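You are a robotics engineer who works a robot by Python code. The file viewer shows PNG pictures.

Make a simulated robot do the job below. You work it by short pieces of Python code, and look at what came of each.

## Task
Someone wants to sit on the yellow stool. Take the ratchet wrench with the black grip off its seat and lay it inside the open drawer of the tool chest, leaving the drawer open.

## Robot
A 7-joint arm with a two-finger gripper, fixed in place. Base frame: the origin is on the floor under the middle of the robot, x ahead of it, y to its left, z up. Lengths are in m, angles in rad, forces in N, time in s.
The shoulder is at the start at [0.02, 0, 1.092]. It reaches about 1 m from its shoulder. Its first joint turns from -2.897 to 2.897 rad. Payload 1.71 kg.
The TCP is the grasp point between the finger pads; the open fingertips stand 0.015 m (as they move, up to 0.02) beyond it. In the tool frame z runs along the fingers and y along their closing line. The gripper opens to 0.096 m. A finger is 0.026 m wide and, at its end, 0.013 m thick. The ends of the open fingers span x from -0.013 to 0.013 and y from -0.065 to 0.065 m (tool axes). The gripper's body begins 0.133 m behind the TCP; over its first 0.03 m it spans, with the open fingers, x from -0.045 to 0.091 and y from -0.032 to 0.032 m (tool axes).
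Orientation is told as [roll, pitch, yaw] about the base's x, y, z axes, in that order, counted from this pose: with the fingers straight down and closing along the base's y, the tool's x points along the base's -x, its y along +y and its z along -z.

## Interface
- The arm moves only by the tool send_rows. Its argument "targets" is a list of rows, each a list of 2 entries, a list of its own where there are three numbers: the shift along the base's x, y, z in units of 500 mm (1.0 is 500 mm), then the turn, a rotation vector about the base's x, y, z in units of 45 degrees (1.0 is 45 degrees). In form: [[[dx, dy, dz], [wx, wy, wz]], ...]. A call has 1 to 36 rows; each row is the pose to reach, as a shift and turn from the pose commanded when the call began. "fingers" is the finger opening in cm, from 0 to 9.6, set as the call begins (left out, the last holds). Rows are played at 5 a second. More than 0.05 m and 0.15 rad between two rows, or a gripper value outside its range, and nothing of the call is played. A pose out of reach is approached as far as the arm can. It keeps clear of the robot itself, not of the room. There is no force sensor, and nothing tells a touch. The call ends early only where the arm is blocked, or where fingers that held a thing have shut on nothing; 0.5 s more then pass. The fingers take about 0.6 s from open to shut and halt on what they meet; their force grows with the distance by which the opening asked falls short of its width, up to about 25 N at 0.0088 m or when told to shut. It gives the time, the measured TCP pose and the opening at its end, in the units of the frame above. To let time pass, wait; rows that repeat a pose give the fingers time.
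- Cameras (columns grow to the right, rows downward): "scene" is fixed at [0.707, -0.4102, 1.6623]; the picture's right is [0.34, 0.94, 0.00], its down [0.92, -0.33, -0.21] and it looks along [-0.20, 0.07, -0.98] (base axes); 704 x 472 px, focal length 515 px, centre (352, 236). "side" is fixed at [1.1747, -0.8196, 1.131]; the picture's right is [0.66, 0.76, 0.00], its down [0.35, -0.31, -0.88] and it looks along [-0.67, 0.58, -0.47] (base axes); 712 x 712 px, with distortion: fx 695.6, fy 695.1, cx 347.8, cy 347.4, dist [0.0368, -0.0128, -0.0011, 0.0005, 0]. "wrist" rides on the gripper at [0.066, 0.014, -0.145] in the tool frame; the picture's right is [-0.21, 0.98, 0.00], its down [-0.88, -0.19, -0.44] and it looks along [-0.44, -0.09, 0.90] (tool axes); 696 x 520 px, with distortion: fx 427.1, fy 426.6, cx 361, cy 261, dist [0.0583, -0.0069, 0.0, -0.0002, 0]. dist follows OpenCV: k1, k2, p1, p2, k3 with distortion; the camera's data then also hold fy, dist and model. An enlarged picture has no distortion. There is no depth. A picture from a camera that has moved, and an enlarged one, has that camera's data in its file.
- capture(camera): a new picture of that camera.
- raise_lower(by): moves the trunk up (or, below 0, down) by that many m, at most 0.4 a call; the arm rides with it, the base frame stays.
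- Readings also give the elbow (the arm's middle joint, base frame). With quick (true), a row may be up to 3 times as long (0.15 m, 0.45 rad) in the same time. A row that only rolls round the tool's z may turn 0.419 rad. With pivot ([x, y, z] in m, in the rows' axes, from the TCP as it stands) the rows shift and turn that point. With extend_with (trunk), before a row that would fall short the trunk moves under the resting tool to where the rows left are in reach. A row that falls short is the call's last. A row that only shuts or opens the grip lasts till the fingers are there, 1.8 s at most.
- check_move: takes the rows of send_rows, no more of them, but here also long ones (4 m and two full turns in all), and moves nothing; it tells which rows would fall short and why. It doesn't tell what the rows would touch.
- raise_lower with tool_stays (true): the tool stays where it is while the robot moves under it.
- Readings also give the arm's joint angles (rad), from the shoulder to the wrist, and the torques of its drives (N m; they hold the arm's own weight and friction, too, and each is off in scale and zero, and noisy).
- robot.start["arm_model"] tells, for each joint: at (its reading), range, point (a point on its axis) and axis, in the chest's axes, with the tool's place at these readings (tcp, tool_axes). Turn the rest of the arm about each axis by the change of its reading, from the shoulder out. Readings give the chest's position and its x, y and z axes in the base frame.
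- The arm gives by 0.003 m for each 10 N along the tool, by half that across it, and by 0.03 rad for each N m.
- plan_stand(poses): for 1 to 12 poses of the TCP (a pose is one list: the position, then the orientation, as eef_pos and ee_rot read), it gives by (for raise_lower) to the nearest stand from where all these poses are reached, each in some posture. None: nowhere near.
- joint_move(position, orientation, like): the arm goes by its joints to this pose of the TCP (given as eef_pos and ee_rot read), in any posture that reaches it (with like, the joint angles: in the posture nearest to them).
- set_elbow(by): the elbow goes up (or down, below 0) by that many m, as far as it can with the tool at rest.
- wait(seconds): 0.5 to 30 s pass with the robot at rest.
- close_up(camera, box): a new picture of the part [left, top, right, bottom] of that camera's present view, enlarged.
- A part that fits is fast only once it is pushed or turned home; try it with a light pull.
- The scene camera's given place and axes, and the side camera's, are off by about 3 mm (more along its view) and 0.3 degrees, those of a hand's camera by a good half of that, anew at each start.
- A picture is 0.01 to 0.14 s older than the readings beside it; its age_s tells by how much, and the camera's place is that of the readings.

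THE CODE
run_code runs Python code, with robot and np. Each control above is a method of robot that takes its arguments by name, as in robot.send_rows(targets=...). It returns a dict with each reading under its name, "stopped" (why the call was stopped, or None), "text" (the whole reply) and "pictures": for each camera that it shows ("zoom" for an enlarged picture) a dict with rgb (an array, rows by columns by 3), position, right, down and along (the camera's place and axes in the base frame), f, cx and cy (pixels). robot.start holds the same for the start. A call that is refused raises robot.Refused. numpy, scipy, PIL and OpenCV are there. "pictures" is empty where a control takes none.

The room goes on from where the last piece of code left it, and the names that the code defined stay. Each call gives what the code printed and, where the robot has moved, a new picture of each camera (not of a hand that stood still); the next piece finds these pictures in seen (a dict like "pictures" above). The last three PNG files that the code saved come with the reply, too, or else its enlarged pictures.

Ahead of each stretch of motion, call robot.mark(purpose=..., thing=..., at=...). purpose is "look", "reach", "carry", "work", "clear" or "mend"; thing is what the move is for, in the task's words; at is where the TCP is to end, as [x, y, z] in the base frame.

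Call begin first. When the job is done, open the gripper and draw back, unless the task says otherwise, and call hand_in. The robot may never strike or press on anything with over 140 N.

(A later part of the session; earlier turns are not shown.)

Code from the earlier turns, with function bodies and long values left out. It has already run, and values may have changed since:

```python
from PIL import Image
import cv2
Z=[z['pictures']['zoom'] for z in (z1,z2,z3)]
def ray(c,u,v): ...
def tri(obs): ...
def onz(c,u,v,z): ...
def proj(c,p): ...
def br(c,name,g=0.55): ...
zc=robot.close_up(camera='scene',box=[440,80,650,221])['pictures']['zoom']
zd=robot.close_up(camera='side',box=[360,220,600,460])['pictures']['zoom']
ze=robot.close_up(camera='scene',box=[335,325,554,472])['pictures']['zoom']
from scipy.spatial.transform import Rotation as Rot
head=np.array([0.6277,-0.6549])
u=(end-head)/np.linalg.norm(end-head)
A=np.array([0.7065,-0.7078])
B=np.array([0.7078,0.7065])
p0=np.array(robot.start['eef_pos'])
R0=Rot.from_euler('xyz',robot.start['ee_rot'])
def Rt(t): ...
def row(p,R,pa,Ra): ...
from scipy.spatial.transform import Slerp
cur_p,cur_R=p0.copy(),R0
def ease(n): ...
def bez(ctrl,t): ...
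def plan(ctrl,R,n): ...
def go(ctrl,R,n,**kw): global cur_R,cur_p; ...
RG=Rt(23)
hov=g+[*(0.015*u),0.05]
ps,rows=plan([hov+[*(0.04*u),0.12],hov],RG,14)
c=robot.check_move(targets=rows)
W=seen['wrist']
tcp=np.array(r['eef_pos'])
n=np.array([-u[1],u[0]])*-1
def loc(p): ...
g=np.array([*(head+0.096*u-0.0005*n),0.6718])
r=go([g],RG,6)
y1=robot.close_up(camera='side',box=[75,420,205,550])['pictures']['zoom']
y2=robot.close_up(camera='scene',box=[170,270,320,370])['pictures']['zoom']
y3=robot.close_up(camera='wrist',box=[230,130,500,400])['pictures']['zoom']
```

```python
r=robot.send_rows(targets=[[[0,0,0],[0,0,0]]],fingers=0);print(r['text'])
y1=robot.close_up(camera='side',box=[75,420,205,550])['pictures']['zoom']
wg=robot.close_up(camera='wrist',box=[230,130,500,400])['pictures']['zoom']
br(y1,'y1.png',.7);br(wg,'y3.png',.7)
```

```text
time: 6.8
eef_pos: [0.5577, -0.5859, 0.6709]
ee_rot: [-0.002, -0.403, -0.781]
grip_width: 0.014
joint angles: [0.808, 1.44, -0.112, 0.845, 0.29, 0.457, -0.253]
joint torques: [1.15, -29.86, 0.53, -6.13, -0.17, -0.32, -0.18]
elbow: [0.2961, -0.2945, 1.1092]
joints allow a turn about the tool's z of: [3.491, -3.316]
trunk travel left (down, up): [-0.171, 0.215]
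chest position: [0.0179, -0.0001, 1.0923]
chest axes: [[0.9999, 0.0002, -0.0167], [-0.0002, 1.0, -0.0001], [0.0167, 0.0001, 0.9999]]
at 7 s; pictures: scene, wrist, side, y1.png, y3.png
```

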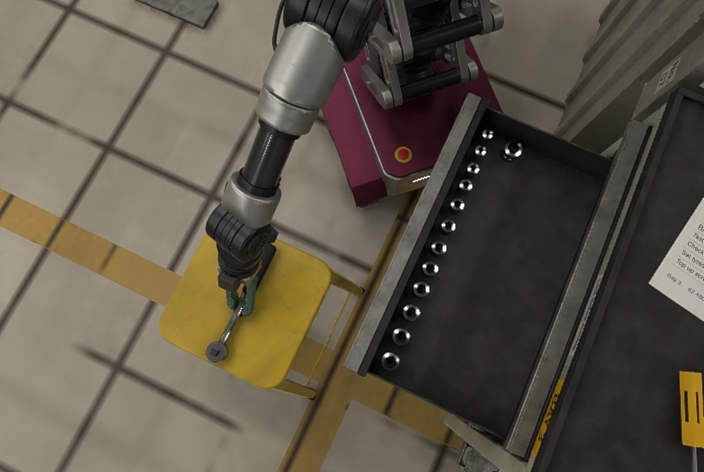

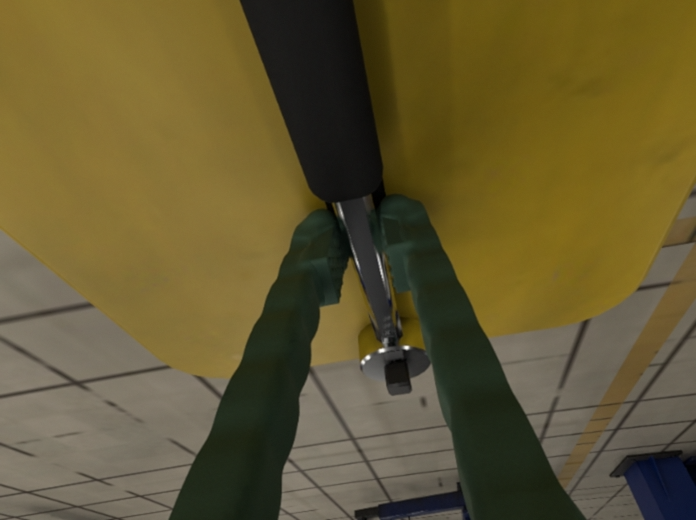

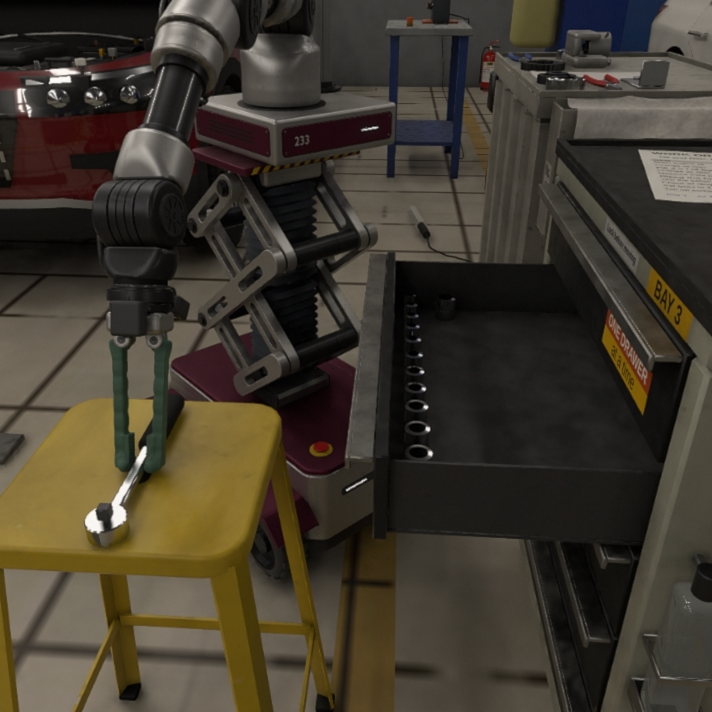

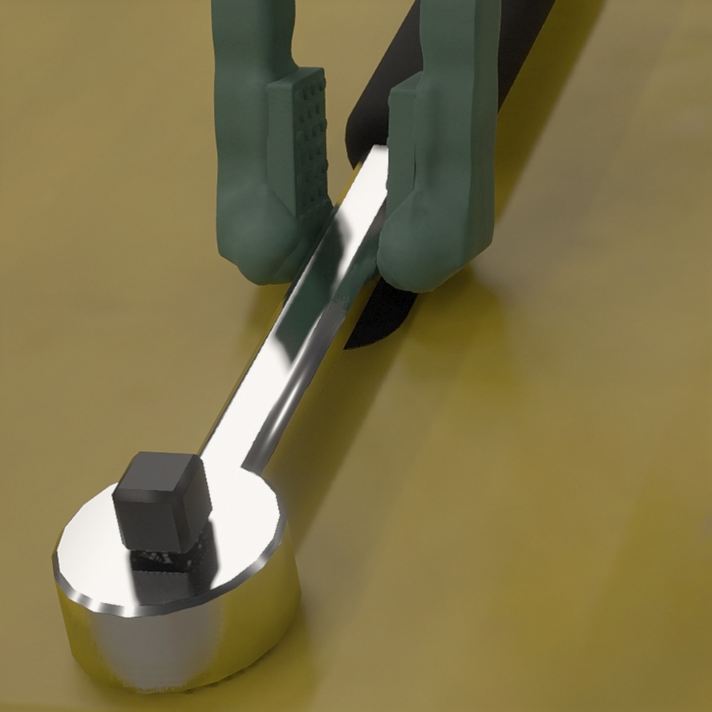

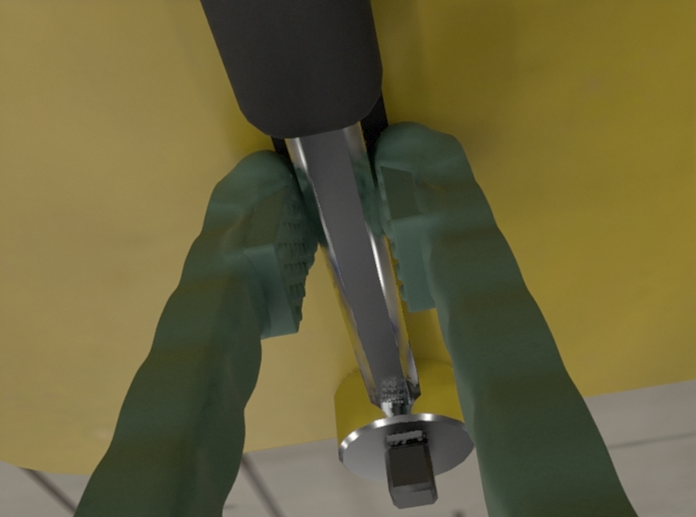

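```python
pl=np.array([*(0.57*A+0.385*B),0.621])
robot.mark(purpose='carry',thing='ratchet wrench with the black grip',at=[float(x) for x in pl])
r=go([g+[0,0,0.035]],RG,5)
y1=robot.close_up(camera='side',box=[60,370,230,540])['pictures']['zoom']
w2=robot.close_up(camera='wrist',box=[230,130,500,400])['pictures']['zoom']
br(y1,'y1.png',.7);br(w2,'y3.png',.7)
```

```text
time: 8.9
eef_pos: [0.5577, -0.5872, 0.7065]
ee_rot: [-0.003, -0.396, -0.777]
grip_width: 0.014
joint angles: [0.808, 1.363, -0.112, 0.904, 0.286, 0.482, -0.255]
joint torques: [1.5, -35.6, 0.66, -9.59, -0.02, -0.82, -0.16]
elbow: [0.2945, -0.2936, 1.1377]
joints allow a turn about the tool's z of: [3.491, -3.316]
trunk travel left (down, up): [-0.171, 0.215]
chest position: [0.018, -0.0004, 1.0923]
chest axes: [[0.9999, 0.0002, -0.0169], [-0.0002, 1.0, 0.0003], [0.0169, -0.0003, 0.9999]]
at 9 s; pictures: scene, wrist, side, y1.png, y3.png
```

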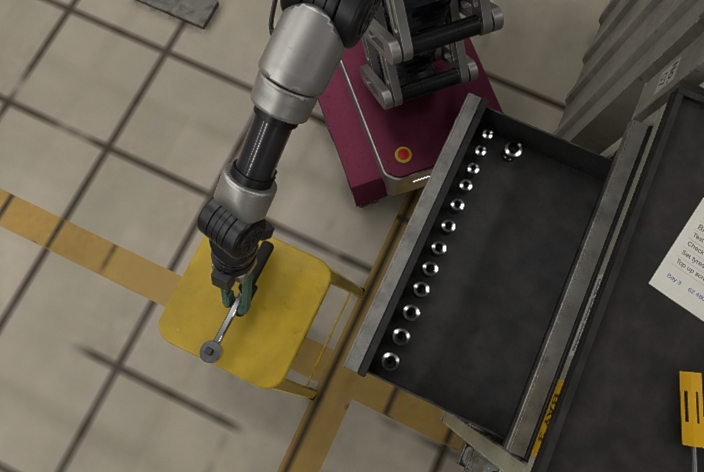

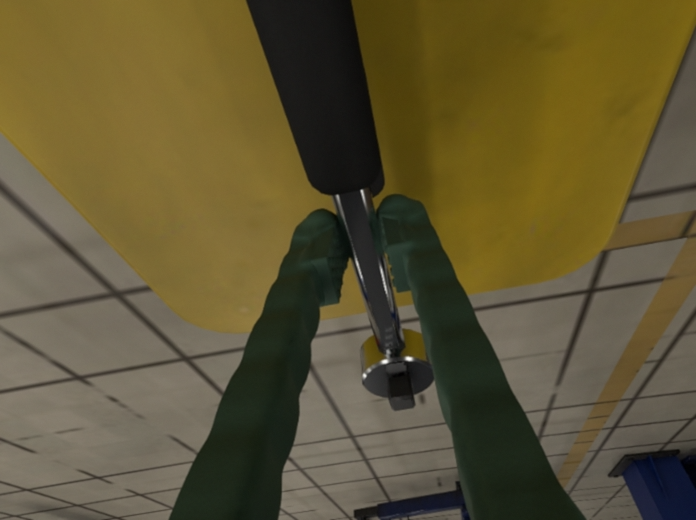

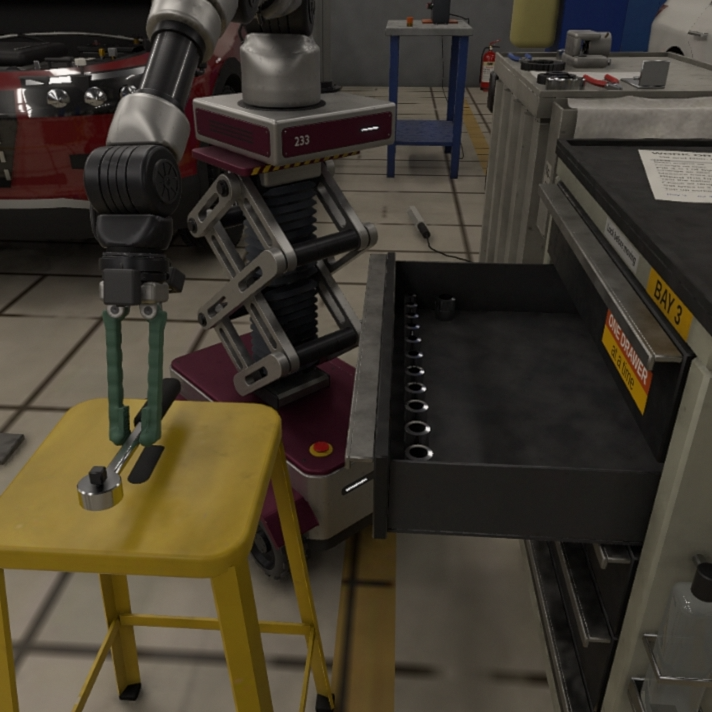

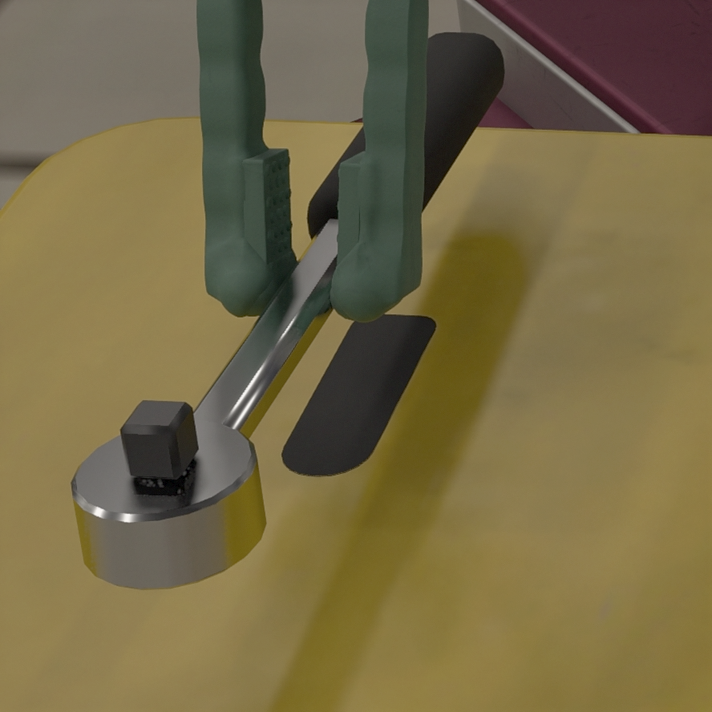

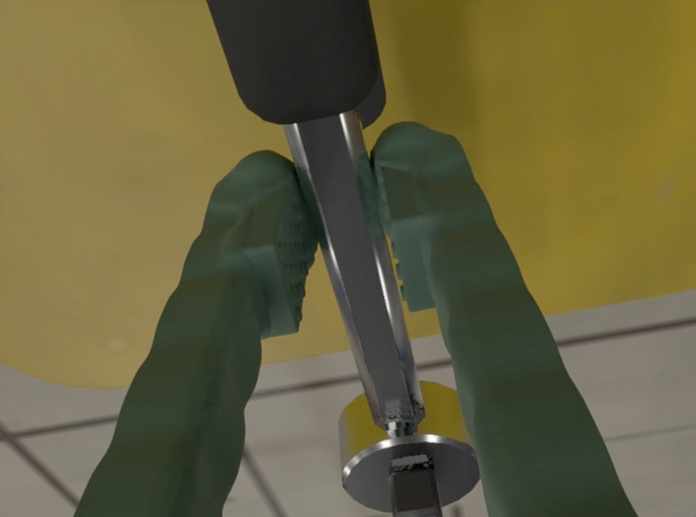

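```python
import time
time.sleep(1.5)
q=robot.close_up(camera='wrist',box=[230,130,500,400]);w3=q['pictures']['zoom'];print(q['text'])
y1b=robot.close_up(camera='side',box=[60,370,230,540])['pictures']['zoom']
y2=robot.close_up(camera='scene',box=[150,200,350,400])['pictures']['zoom']
br(y1b,'y1.png',.7);br(y2,'y2.png',.7);br(w3,'y3.png',.7)
```

```text
1.92 times; it has an f, cx and cy of its own
at 9 s; pictures: y1.png, y2.png, y3.png
```

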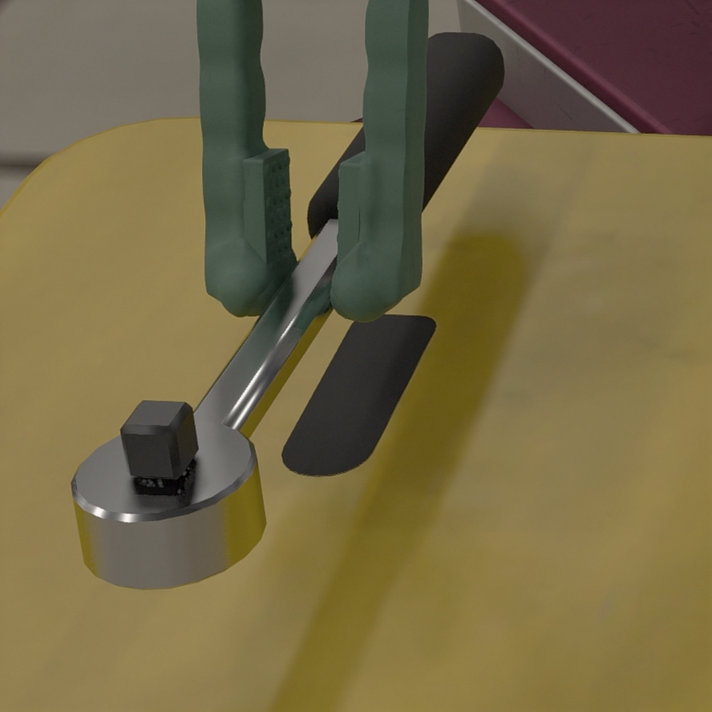

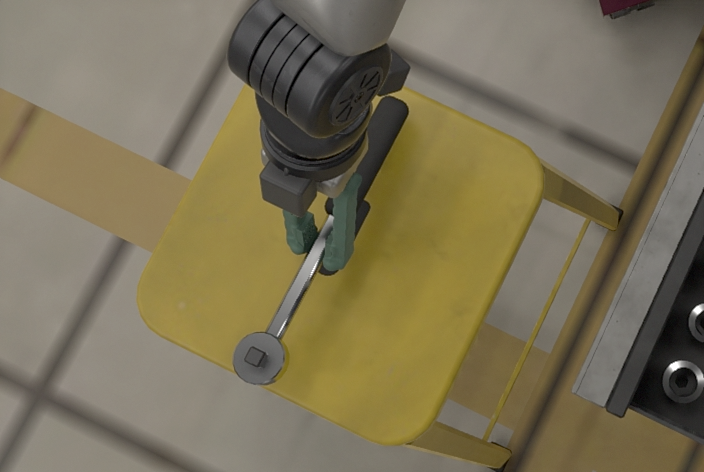

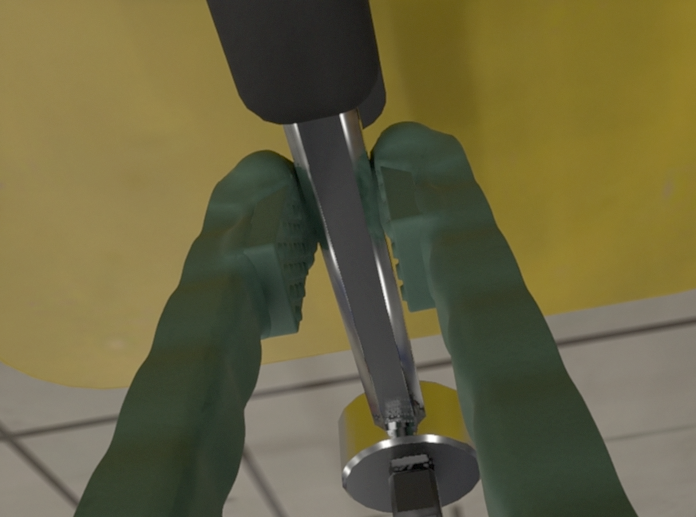

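```python
for nm,o in dict(head0=[(Z[0],272,359),(Z[1],234,526)],end0=[(Z[0],401,107),(Z[1],477,100)],head=[(y2,258,358),(y1b,165,470)],end=[(y2,395,102),(y1b,466,50)]).items():
    p,e=tri(o);print(nm,loc(p),e)
print(np.abs(cv2.GaussianBlur(w2['rgb'].astype(float),(0,0),1.5)-cv2.GaussianBlur(w3['rgb'].astype(float),(0,0),1.5)).max())
ab=np.array([pl[0],pl[1],0.68])
ctrl=[[g[0],g[1],0.84],[pl[0],pl[1],0.90],ab]
ps,rows=plan(ctrl,RG,24)
for p in ps:print(round(p[:2]@A,3),round(p[:2]@B,3),round(p[2],3))
print(robot.check_move(targets=rows+[row(pl,Rt(17),cur_p,cur_R)])['text'])
```

```text
head0 [ 1.30e-03 -4.00e-04  6.67e-01] [0.0009, 0.0009]
end0 [0.2285 0.0007 0.6623] [0.0004, 0.0004]
head [ 2.400e-03 -4.000e-04  7.096e-01] [0.0006, 0.0006]
end [2.273e-01 1.000e-04 6.866e-01] [0.0002, 0.0002]
7.943923963022911
0.811 -0.02 0.71
0.81 -0.019 0.718
0.808 -0.015 0.732
0.803 -0.007 0.747
0.795 0.007 0.763
0.784 0.025 0.779
0.771 0.048 0.792
0.756 0.073 0.804
0.739 0.102 0.813
0.721 0.131 0.82
0.702 0.163 0.824
0.683 0.195 0.826
0.665 0.226 0.825
0.646 0.258 0.82
0.628 0.287 0.812
0.612 0.315 0.8
0.598 0.338 0.784
0.587 0.357 0.765
0.579 0.371 0.744
0.574 0.379 0.723
0.571 0.383 0.705
0.57 0.385 0.692
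0.57 0.385 0.683
0.57 0.385 0.68
every row is in reach
at 9 s; pictures: scene, wrist, side
```

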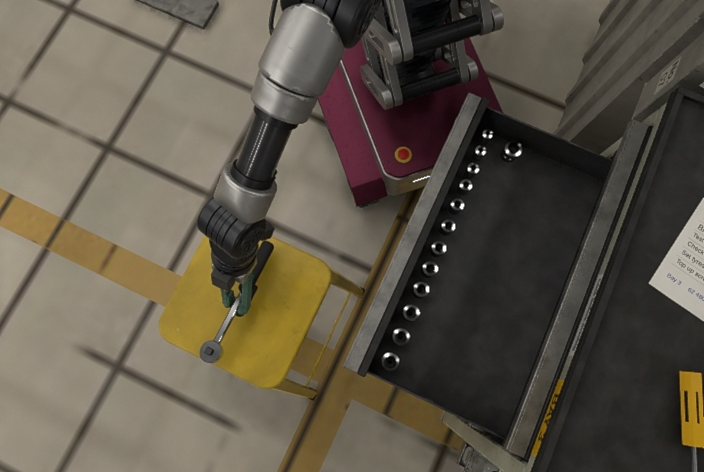

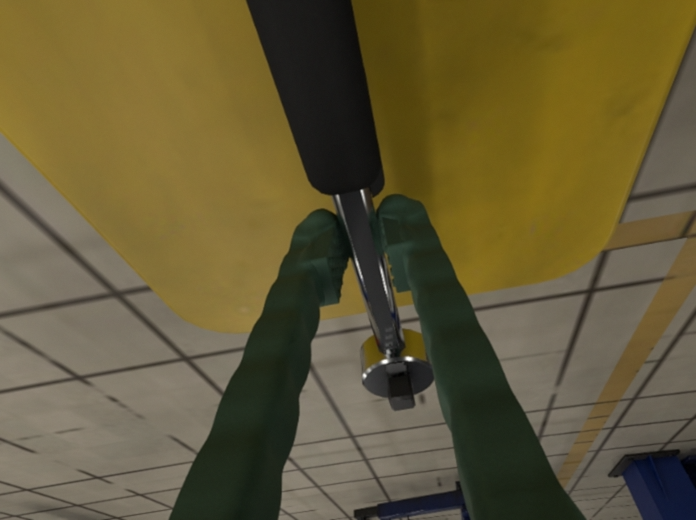

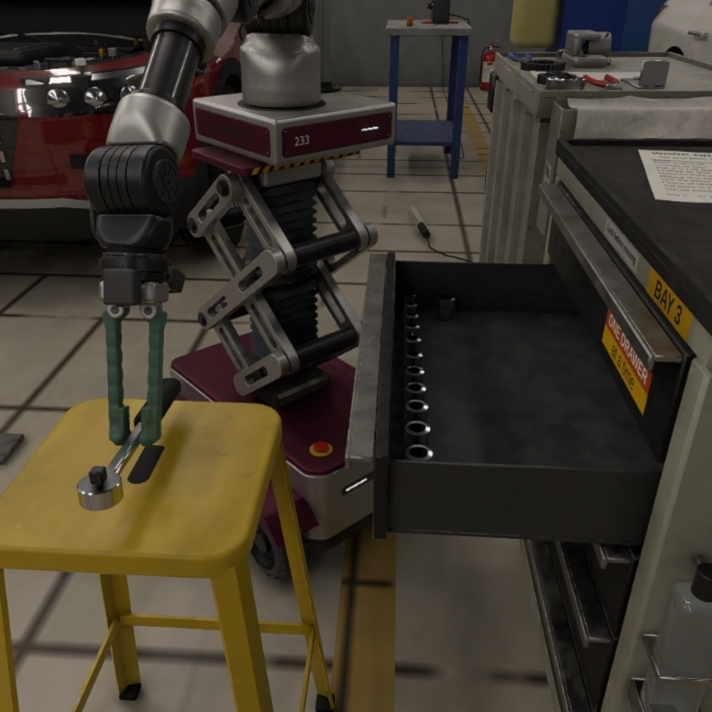

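```python
RP=Rt(18.4)
ps,rows=plan(ctrl,RP,24)
c=robot.check_move(targets=rows);print(c['text'])
if 'every row' in c['text']:
    robot.mark(purpose='carry',thing='ratchet wrench with the black grip',at=[float(x) for x in pl])
    r=go(ctrl,RP,24)
    y1=robot.close_up(camera='side',box=[410,260,590,440])['pictures']['zoom']
    y2=robot.close_up(camera='scene',box=[400,180,600,380])['pictures']['zoom']
    w4=robot.close_up(camera='wrist',box=[230,130,500,400])['pictures']['zoom']
    br(y1,'y1.png',.55);br(y2,'y2.png',.55);br(w4,'y3.png',.7)
```

```text
every row is in reach
time: 14.8
eef_pos: [0.6761, -0.1299, 0.68]
ee_rot: [-0.001, -0.323, -0.78]
grip_width: 0.014
joint angles: [-0.089, 1.216, -0.344, 1.447, 0.375, 0.264, 0.438]
joint torques: [0.61, -30.99, -2.75, -5.71, -0.24, -0.74, -0.15]
elbow: [0.4104, 0.0213, 1.1968]
joints allow a turn about the tool's z of: [3.142, -4.538]
trunk travel left (down, up): [-0.171, 0.215]
chest position: [0.0185, 0.0001, 1.0919]
chest axes: [[0.9999, 0.0001, -0.017], [-0.0001, 1.0, 0.0], [0.017, 0.0, 0.9999]]
at 15 s; pictures: scene, wrist, side, y1.png, y2.png, y3.png
```

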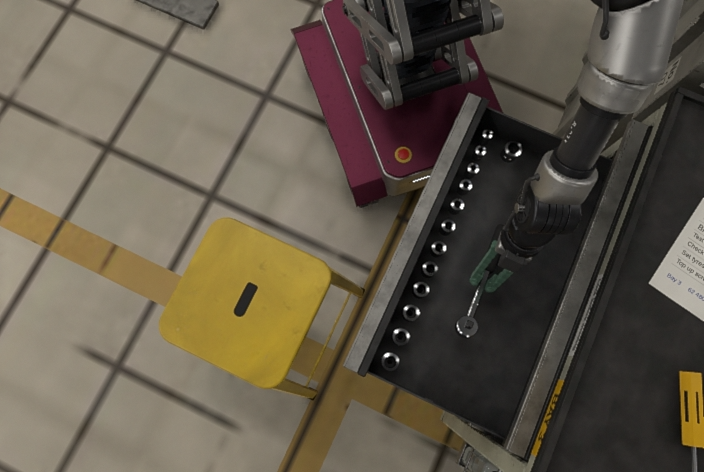

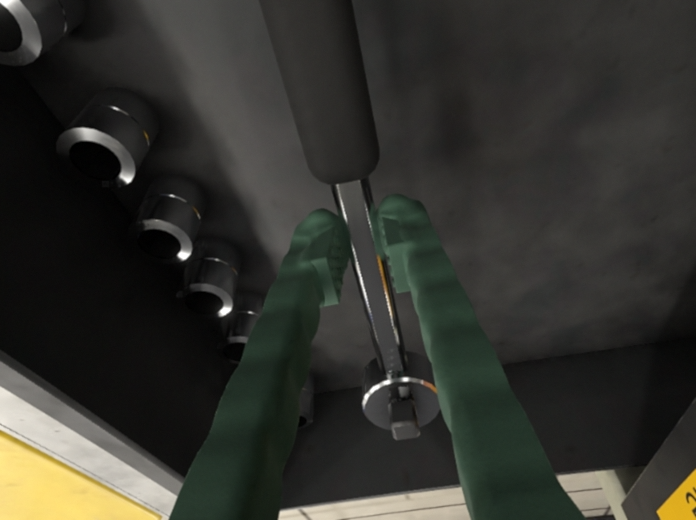

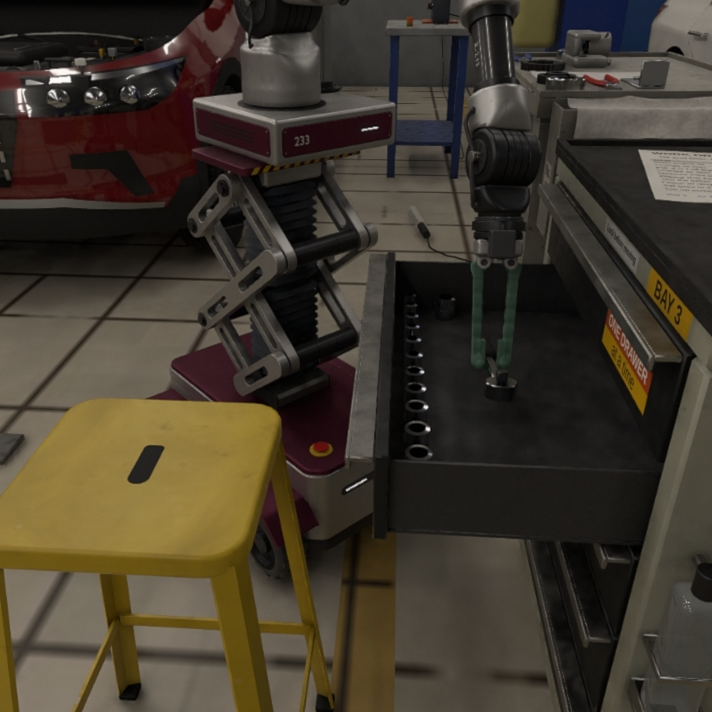

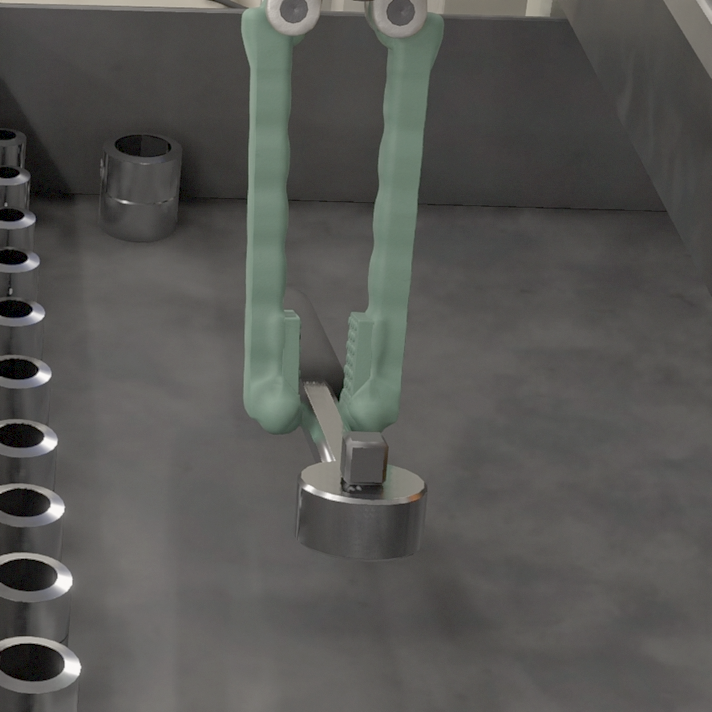

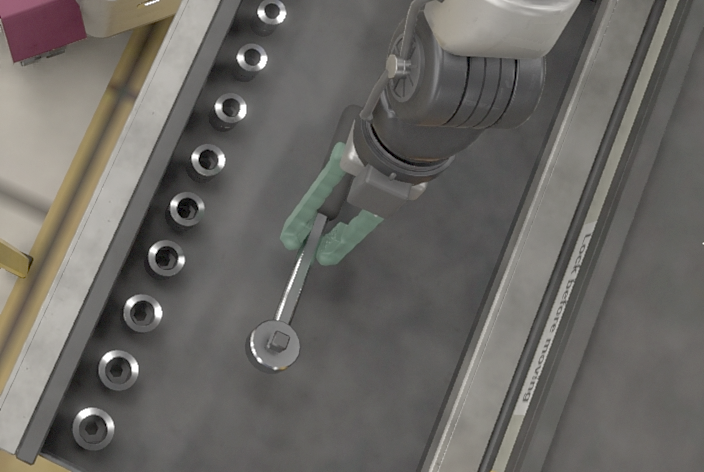

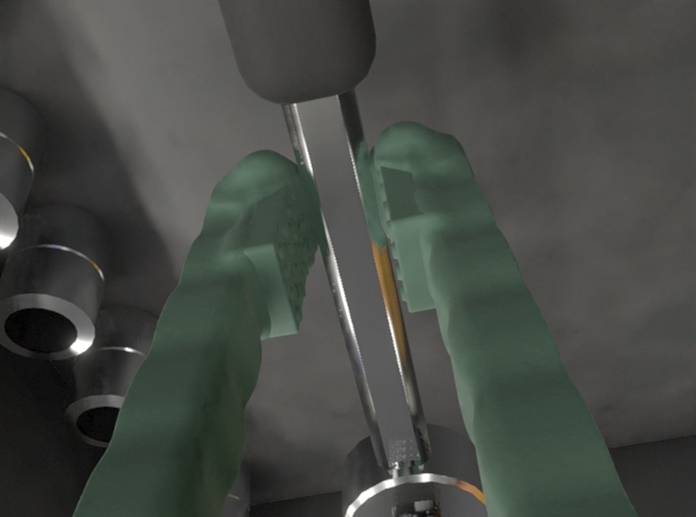

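```python
W=seen['wrist']
def abz(p):return np.array([p[:2]@A,p[:2]@B,p[2]]).round(4)
print('tcp',abz(np.array(r['eef_pos'])))
for nm,o in dict(head=[(y2,274,346),(y1,363,482)],head3=[(y2,274,346),(y1,363,482),(W,401,404)],junction=[(y2,322,216),(y1,314,383)],junction3=[(y2,322,216),(y1,314,383),(w4,318,98)],end=[(y2,358,113),(y1,285,298)],tipL=[(y2,291,238),(y1,276,414)],tipR=[(y2,329,255),(y1,371,414)],
  s8=[(y2,185,209),(W,96,157),(y1,22,438)],s9=[(y2,166,258),(W,161,241),(y1,26,505)],s10=[(y2,142,313),(W,206,300),(y1,28,577)]).items():
    p,e=tri(o);print(nm,abz(p),e)
for z in (0.59,0.594,0.598,0.602):
    print(z,'near wall foot',abz(onz(W,600,349,z)),abz(onz(w4,650,439,z)),abz(onz(w4,290,499,z)),'far wall foot',abz(onz(y1,560,208,z)),abz(onz(zc,440,294,z)))
print('near wall top',abz(onz(W,560,473,0.685)),abz(onz(ze,250,218,0.685)),'far wall top',abz(onz(zc,400,194,0.685)),abz(onz(y1,500,18,0.685)))
```

```text
tcp [0.5696 0.3868 0.68  ]
head [0.6643 0.3868 0.695 ] [0.0002, 0.0002]
head3 [0.6642 0.3866 0.6947] [0.0001, 0.0005, 0.0005]
junction [0.5456 0.3873 0.6653] [0.0, 0.0]
junction3 [0.5466 0.3867 0.6665] [0.0008, 0.0007, 0.0009]
end [0.4457 0.3867 0.6483] [0.0017, 0.0017]
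tipL [0.574  0.3709 0.6679] [0.0002, 0.0002]
tipR [0.574  0.4036 0.6693] [0.0003, 0.0003]
s8 [0.5563 0.2835 0.6312] [0.0247, 0.0197, 0.012]
s9 [0.6046 0.2843 0.6312] [0.0223, 0.0179, 0.013]
s10 [0.6553 0.2841 0.6315] [0.0227, 0.0186, 0.0155]
0.59 near wall foot [0.8238 0.5582 0.59  ] [0.823  0.4923 0.59  ] [0.8257 0.3157 0.59  ] far wall foot [0.2263 0.5412 0.59  ] [0.2359 0.4815 0.59  ]
0.594 near wall foot [0.8167 0.5551 0.594 ] [0.816  0.4905 0.594 ] [0.8187 0.3173 0.594 ] far wall foot [0.2351 0.5391 0.594 ] [0.2379 0.4804 0.594 ]
0.598 near wall foot [0.8097 0.552  0.598 ] [0.809  0.4887 0.598 ] [0.8116 0.3189 0.598 ] far wall foot [0.2438 0.537  0.598 ] [0.2401 0.4795 0.598 ]
0.602 near wall foot [0.8027 0.5489 0.602 ] [0.802  0.4869 0.602 ] [0.8046 0.3205 0.602 ] far wall foot [0.2525 0.5348 0.602 ] [0.2421 0.4784 0.602 ]
near wall top [0.824  0.4862 0.685 ] [0.815  0.3446 0.685 ] far wall top [0.2352 0.4137 0.685 ] [0.232  0.5009 0.685 ]
at 15 s; pictures: none, as the robot has not moved
```

```python
RP=Rt(5.5)
pl=np.array([pl[0],pl[1],0.6185])
ps,rows=plan([pl],RP,8)
c=robot.check_move(targets=rows);print(c['text'])
if 'every row' in c['text']:
    robot.mark(purpose='carry',thing='ratchet wrench with the black grip',at=[float(x) for x in pl])
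    r=go([pl],RP,8)
    y1=robot.close_up(camera='side',box=[420,310,570,460])['pictures']['zoom']
    y2=robot.close_up(camera='scene',box=[400,180,600,380])['pictures']['zoom']
    w4=robot.close_up(camera='wrist',box=[210,130,550,470])['pictures']['zoom']
    br(y1,'y1.png',.55);br(y2,'y2.png',.55);br(w4,'y3.png',.7)
```

```text
every row is in reach
time: 16.9
eef_pos: [0.674, -0.1295, 0.6182]
ee_rot: [-0.002, -0.096, -0.778]
grip_width: 0.014
joint angles: [0.045, 1.386, -0.258, 1.143, 0.372, 0.559, 0.386]
joint torques: [0.26, -33.09, -1.31, -5.57, -0.29, -0.17, -0.09]
elbow: [0.4229, -0.0303, 1.1283]
joints allow a turn about the tool's z of: [2.967, -4.189]
trunk travel left (down, up): [-0.171, 0.215]
chest position: [0.0186, 0.0001, 1.0919]
chest axes: [[0.9999, 0.0001, -0.0171], [-0.0001, 1.0, 0.0001], [0.0171, -0.0001, 0.9999]]
at 17 s; pictures: scene, wrist, side, y1.png, y2.png, y3.png
```

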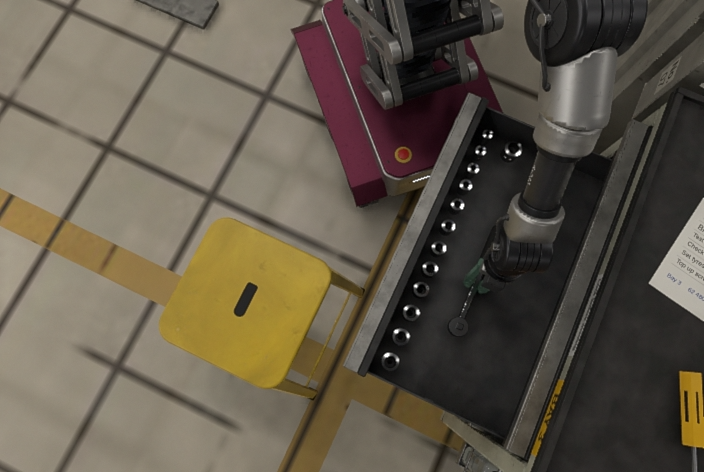

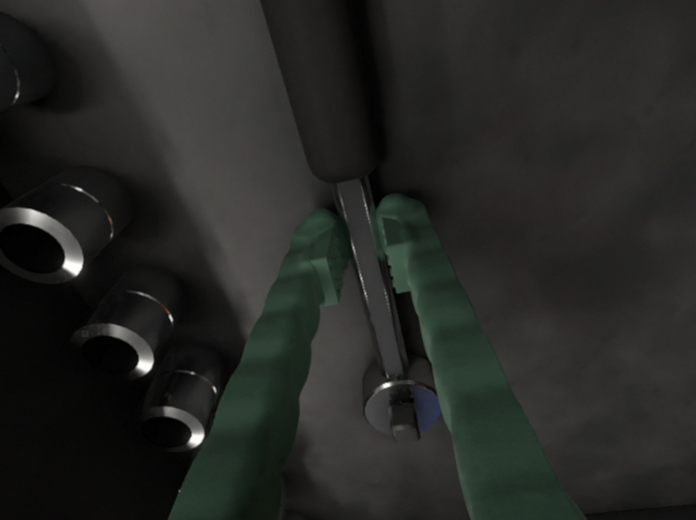

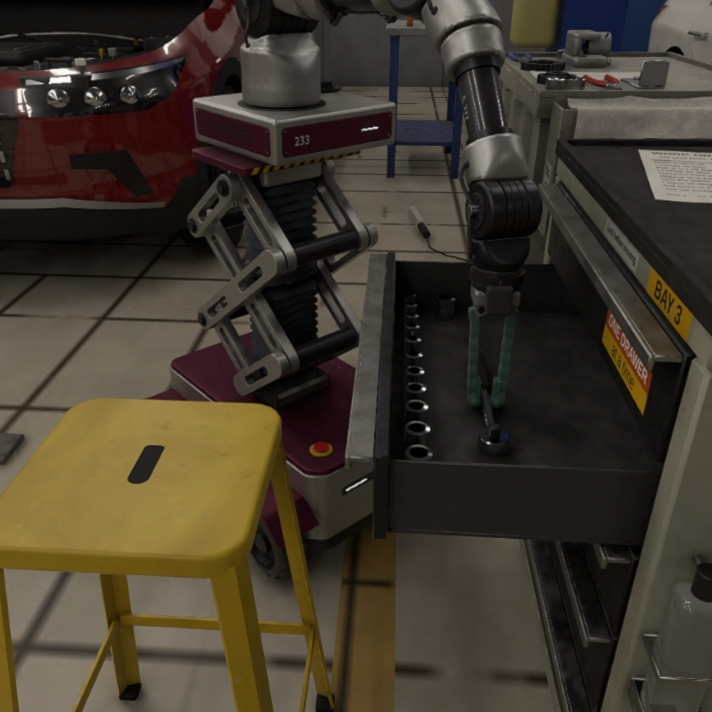

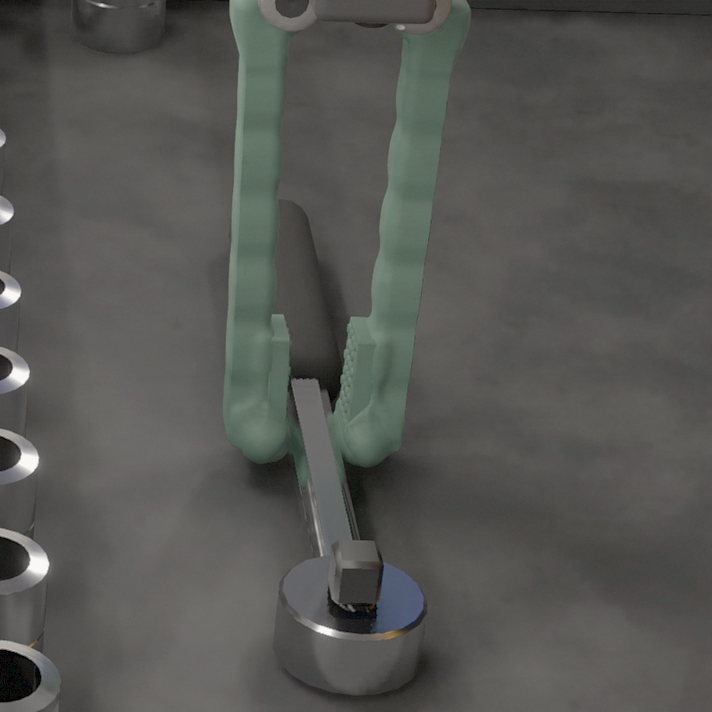

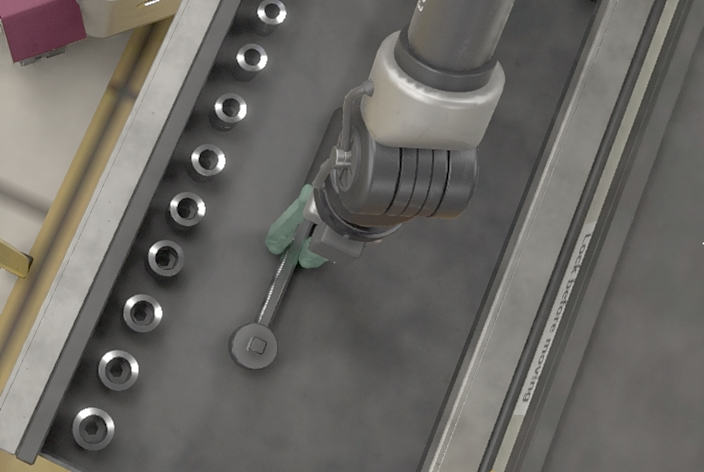

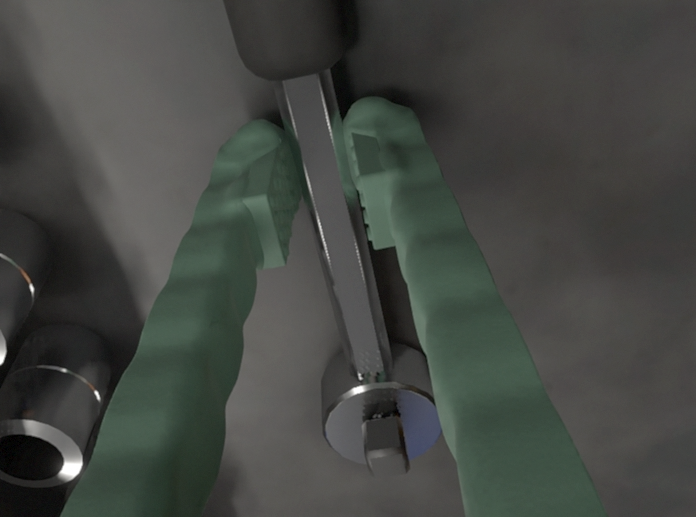

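```python
W2=seen['wrist']
for nm,o in dict(head=[(y2,253,346),(y1,352,598)],head3=[(y2,253,346),(y1,352,598),(w4,382,424)],junction=[(y1,305,380),(w4,303,76)],
 s9=[(y2,166,258),(W,96,157),(W2,36,245)],s10=[(y2,142,313),(W,161,241),(W2,113,351)],s11=[(y2,118,370),(W,206,300),(W2,170,429)]).items():
    p,e=tri(o);print(nm,abz(p),e)
# lone socket: height from its front rim and foot
for z in (0.591,0.593,0.595,0.597):print(z,abz(onz(zd,254,298,z)),abz(onz(y1,118,53,z)))
print(abz(np.array([0.4349,0.0513,0.6346])),'radius',np.linalg.norm(onz(zc,218,230,.6346)-onz(zc,275,230,.6346))/2)
```

```text
head [0.6611 0.3859 0.6123] [0.0004, 0.0004]
head3 [0.6622 0.3858 0.6139] [0.0011, 0.0007, 0.0009]
junction [0.5429 0.3858 0.6094] [0.0001, 0.0001]
s9 [0.5757 0.263  0.5857] [0.0516, 0.0227, 0.0292]
s10 [0.6392 0.2595 0.5791] [0.0457, 0.0198, 0.0265]
s11 [0.7017 0.26   0.5782] [0.0405, 0.0185, 0.0229]
0.591 [0.2764 0.3451 0.591 ] [0.279  0.3438 0.591 ]
0.593 [0.2806 0.3448 0.593 ] [0.2832 0.3434 0.593 ]
0.595 [0.2847 0.3444 0.595 ] [0.2874 0.3431 0.595 ]
0.597 [0.289  0.3442 0.597 ] [0.2916 0.3428 0.597 ]
[0.2709 0.3441 0.6346] radius 0.018031222920256967
at 17 s; pictures: none, as the robot has not moved
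```

```python
for px in [(96,157),(161,241),(206,300)]:print('W',abz(onz(W,*px,0.633)))
for px in [(36,245),(113,351),(170,429)]:print('W2',abz(onz(W2,*px,0.633)))
S=[(208,160),(187,209),(166,258),(142,313),(118,370)]
for px in S:print('S',abz(onz(y2,*px,0.633)))
img=cv2.resize((255*(W2['rgb']/255.)**.5).astype('uint8'),None,fx=3,fy=3,interpolation=cv2.INTER_CUBIC)
for s,w,wd in [((187,209),(36,245),18.5),((166,258),(113,351),19),((142,313),(170,429),20)]:
    p,e=tri([(y2,*s),(W2,*w)]);rad=np.linalg.norm(onz(y2,s[0]+wd,s[1],p[2])-onz(y2,*s,p[2]));print(abz(p),e,rad)
    for z,col in ((p[2],(0,255,0)),(0.595,(255,0,0)),(0.590,(0,128,255))):
        for t in np.linspace(0,2*np.pi,24):
            q=proj(W2,[p[0]+rad*np.cos(t),p[1]+rad*np.sin(t),z])*3
            cv2.circle(img,(int(q[0]),int(q[1])),2,col,-1)
Image.fromarray(img[400:1400,0:800]).save('ov.png')
```

```text
W [0.5346 0.2846 0.633 ]
W [0.5821 0.2859 0.633 ]
W [0.6285 0.2871 0.633 ]
W2 [0.5357 0.2851 0.633 ]
W2 [0.5829 0.2857 0.633 ]
W2 [0.6302 0.2872 0.633 ]
S [0.5343 0.286  0.633 ]
S [0.5811 0.2864 0.633 ]
S [0.6271 0.287  0.633 ]
S [0.6781 0.2872 0.633 ]
S [0.7295 0.2881 0.633 ]
[0.5596 0.2782 0.6118] [0.0196, 0.0196] 0.016164467204334367
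[0.6115 0.2774 0.6104] [0.0165, 0.0165] 0.01638657987500745
[0.6666 0.2774 0.609 ] [0.0146, 0.0146] 0.017112860660918165
at 17 s; pictures: ov.png
```

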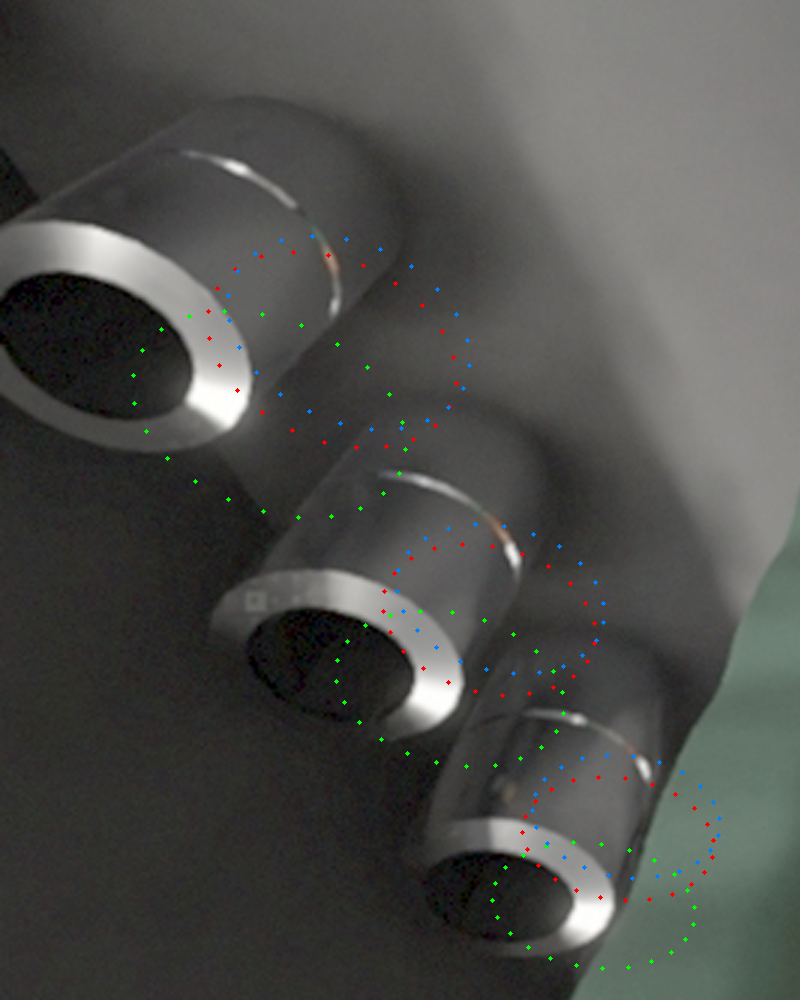

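```python
img=cv2.resize((255*(W2['rgb']/255.)**.5).astype('uint8'),None,fx=3,fy=3,interpolation=cv2.INTER_CUBIC)
for s,w1_,w,wd in [((208,160),(95,157),(31,248),18),((187,209),(160,241),(110,353),18.5),((166,258),(205,301),(167,432),19)]:
    p,e=tri([(y2,*s),(W,*w1_),(W2,*w)]);rad=np.linalg.norm(onz(y2,s[0]+wd,s[1],p[2])-onz(y2,*s,p[2]));print(abz(p),e,rad)
    for z,col in ((p[2]-.002,(0,255,0)),(0.595,(255,0,0)),(0.590,(0,128,255))):
        for t in np.linspace(0,2*np.pi,24):
            q=proj(W2,[p[0]+rad*np.cos(t),p[1]+rad*np.sin(t),z])*3
            cv2.circle(img,(int(q[0]),int(q[1])),2,col,-1)
Image.fromarray(img[400:1400,0:800]).save('ov.png')
```

```text
[0.5346 0.2855 0.6352] [0.0003, 0.001, 0.0009] 0.015532224567009097
[0.5814 0.2864 0.6348] [0.0, 0.0006, 0.0006] 0.015848343762046604
[0.6278 0.2873 0.6352] [0.0006, 0.0007, 0.0009] 0.016070469812671923
at 17 s; pictures: ov.png
```

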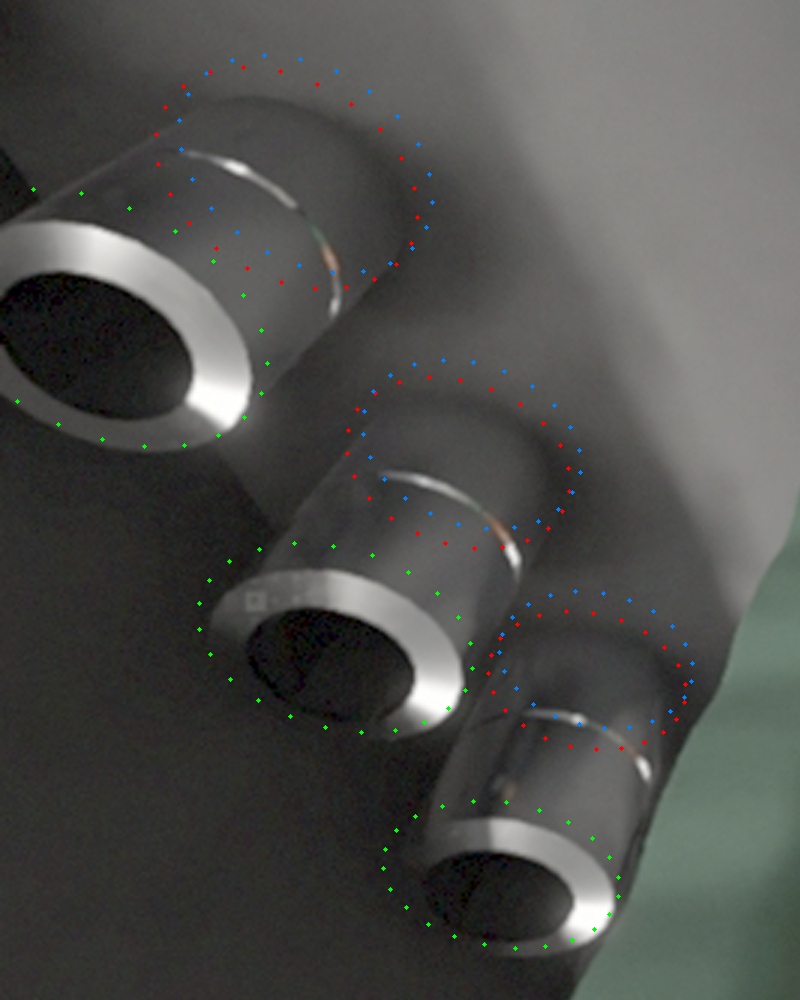

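```python
up=np.array([*(0.55*A+0.33*B),0.86])
ps,rows=plan([pl+[0,0,0.13],up],RP,10)
c=robot.check_move(targets=rows);print(c['text'])
robot.mark(purpose='clear',thing='ratchet wrench with the black grip',at=[float(x) for x in up])
r=robot.send_rows(targets=[[[0,0,0],[0,0,0]]],fingers=5.0);print(r['grip_width'],r['eef_pos'])
if r['grip_width']>0.04 and 'every row' in c['text']:
    r=go([pl+[0,0,0.13],up],RP,10)
y1=robot.close_up(camera='side',box=[420,310,570,460])['pictures']['zoom']
y2=robot.close_up(camera='scene',box=[330,70,704,470])['pictures']['zoom']
br(y1,'y1.png',.55);br(y2,'y2.png',.7)
```

```text
every row is in reach
0.05 [0.674, -0.1296, 0.6181]
time: 20.0
eef_pos: [0.6216, -0.1551, 0.8604]
ee_rot: [-0.002, -0.094, -0.778]
grip_width: 0.05
joint angles: [0.017, 0.843, -0.349, 1.553, 0.33, 0.705, 0.29]
joint torques: [-0.49, -25.44, -1.11, -5.78, -0.29, -0.04, -0.13]
elbow: [0.3437, -0.0188, 1.3337]
joints allow a turn about the tool's z of: [3.142, -4.189]
trunk travel left (down, up): [-0.171, 0.215]
chest position: [0.0184, 0.0002, 1.0914]
chest axes: [[0.9999, 0.0001, -0.0168], [-0.0001, 1.0, 0.0], [0.0168, 0.0, 0.9999]]
at 20 s; pictures: scene, wrist, side, y1.png, y2.png
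```

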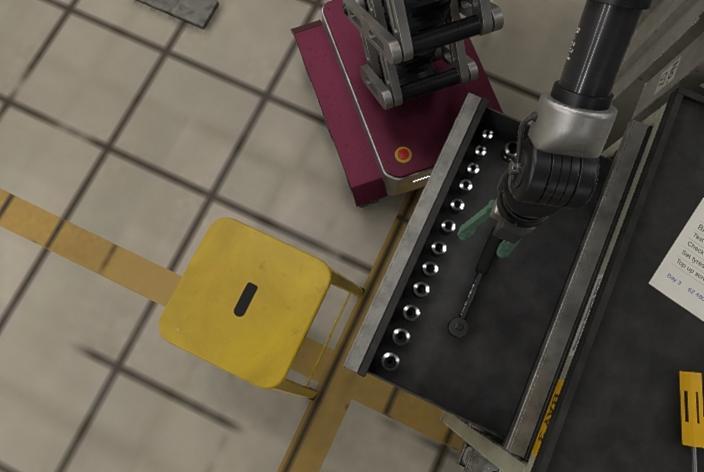

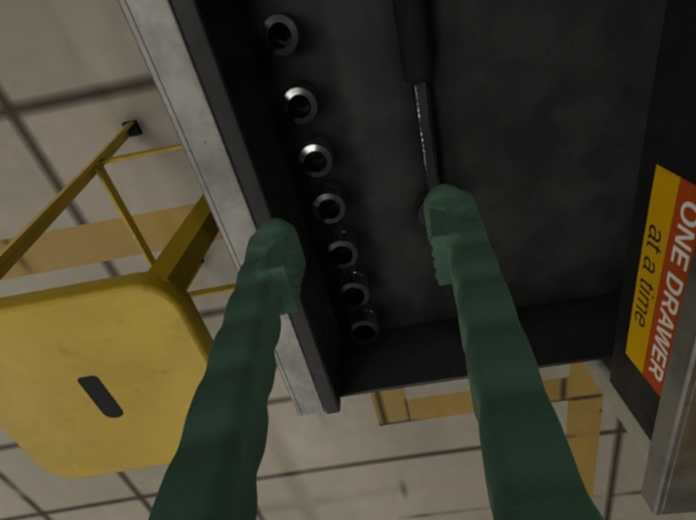

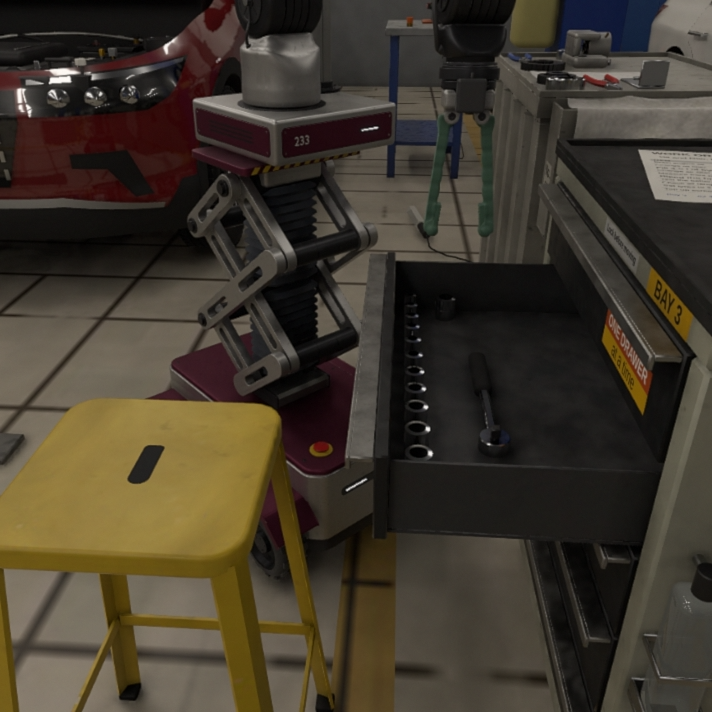

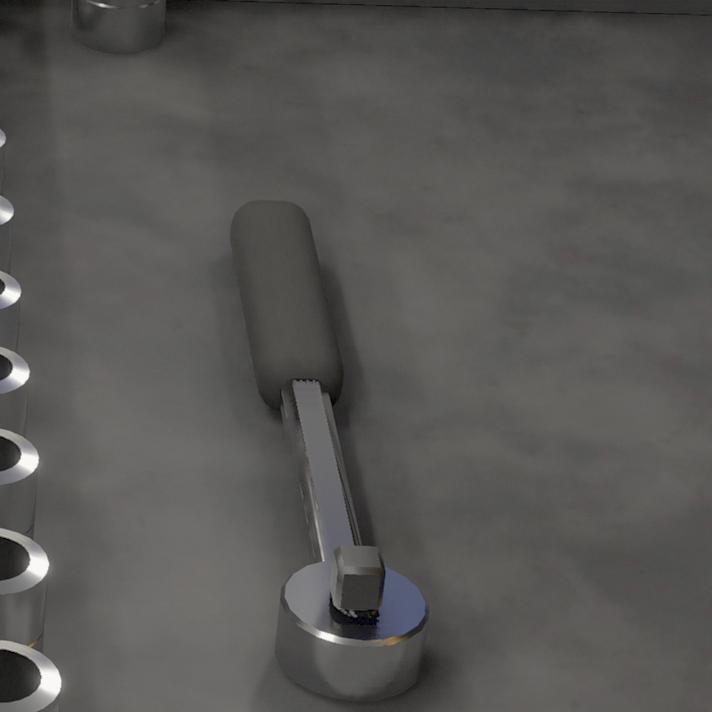

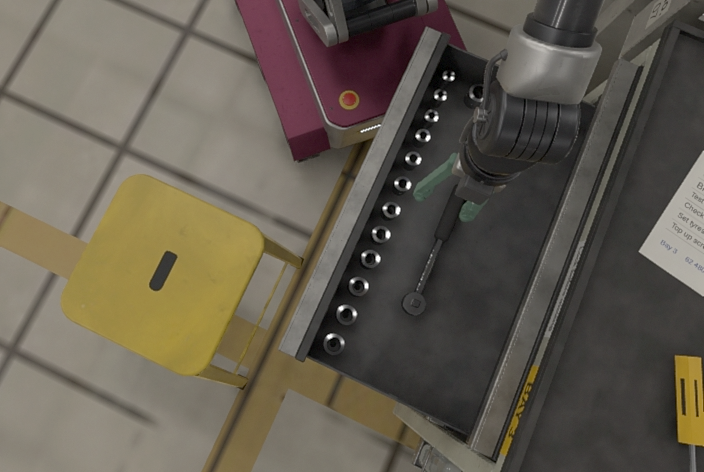

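Request:
hand_in()

```text
Handed in.
```

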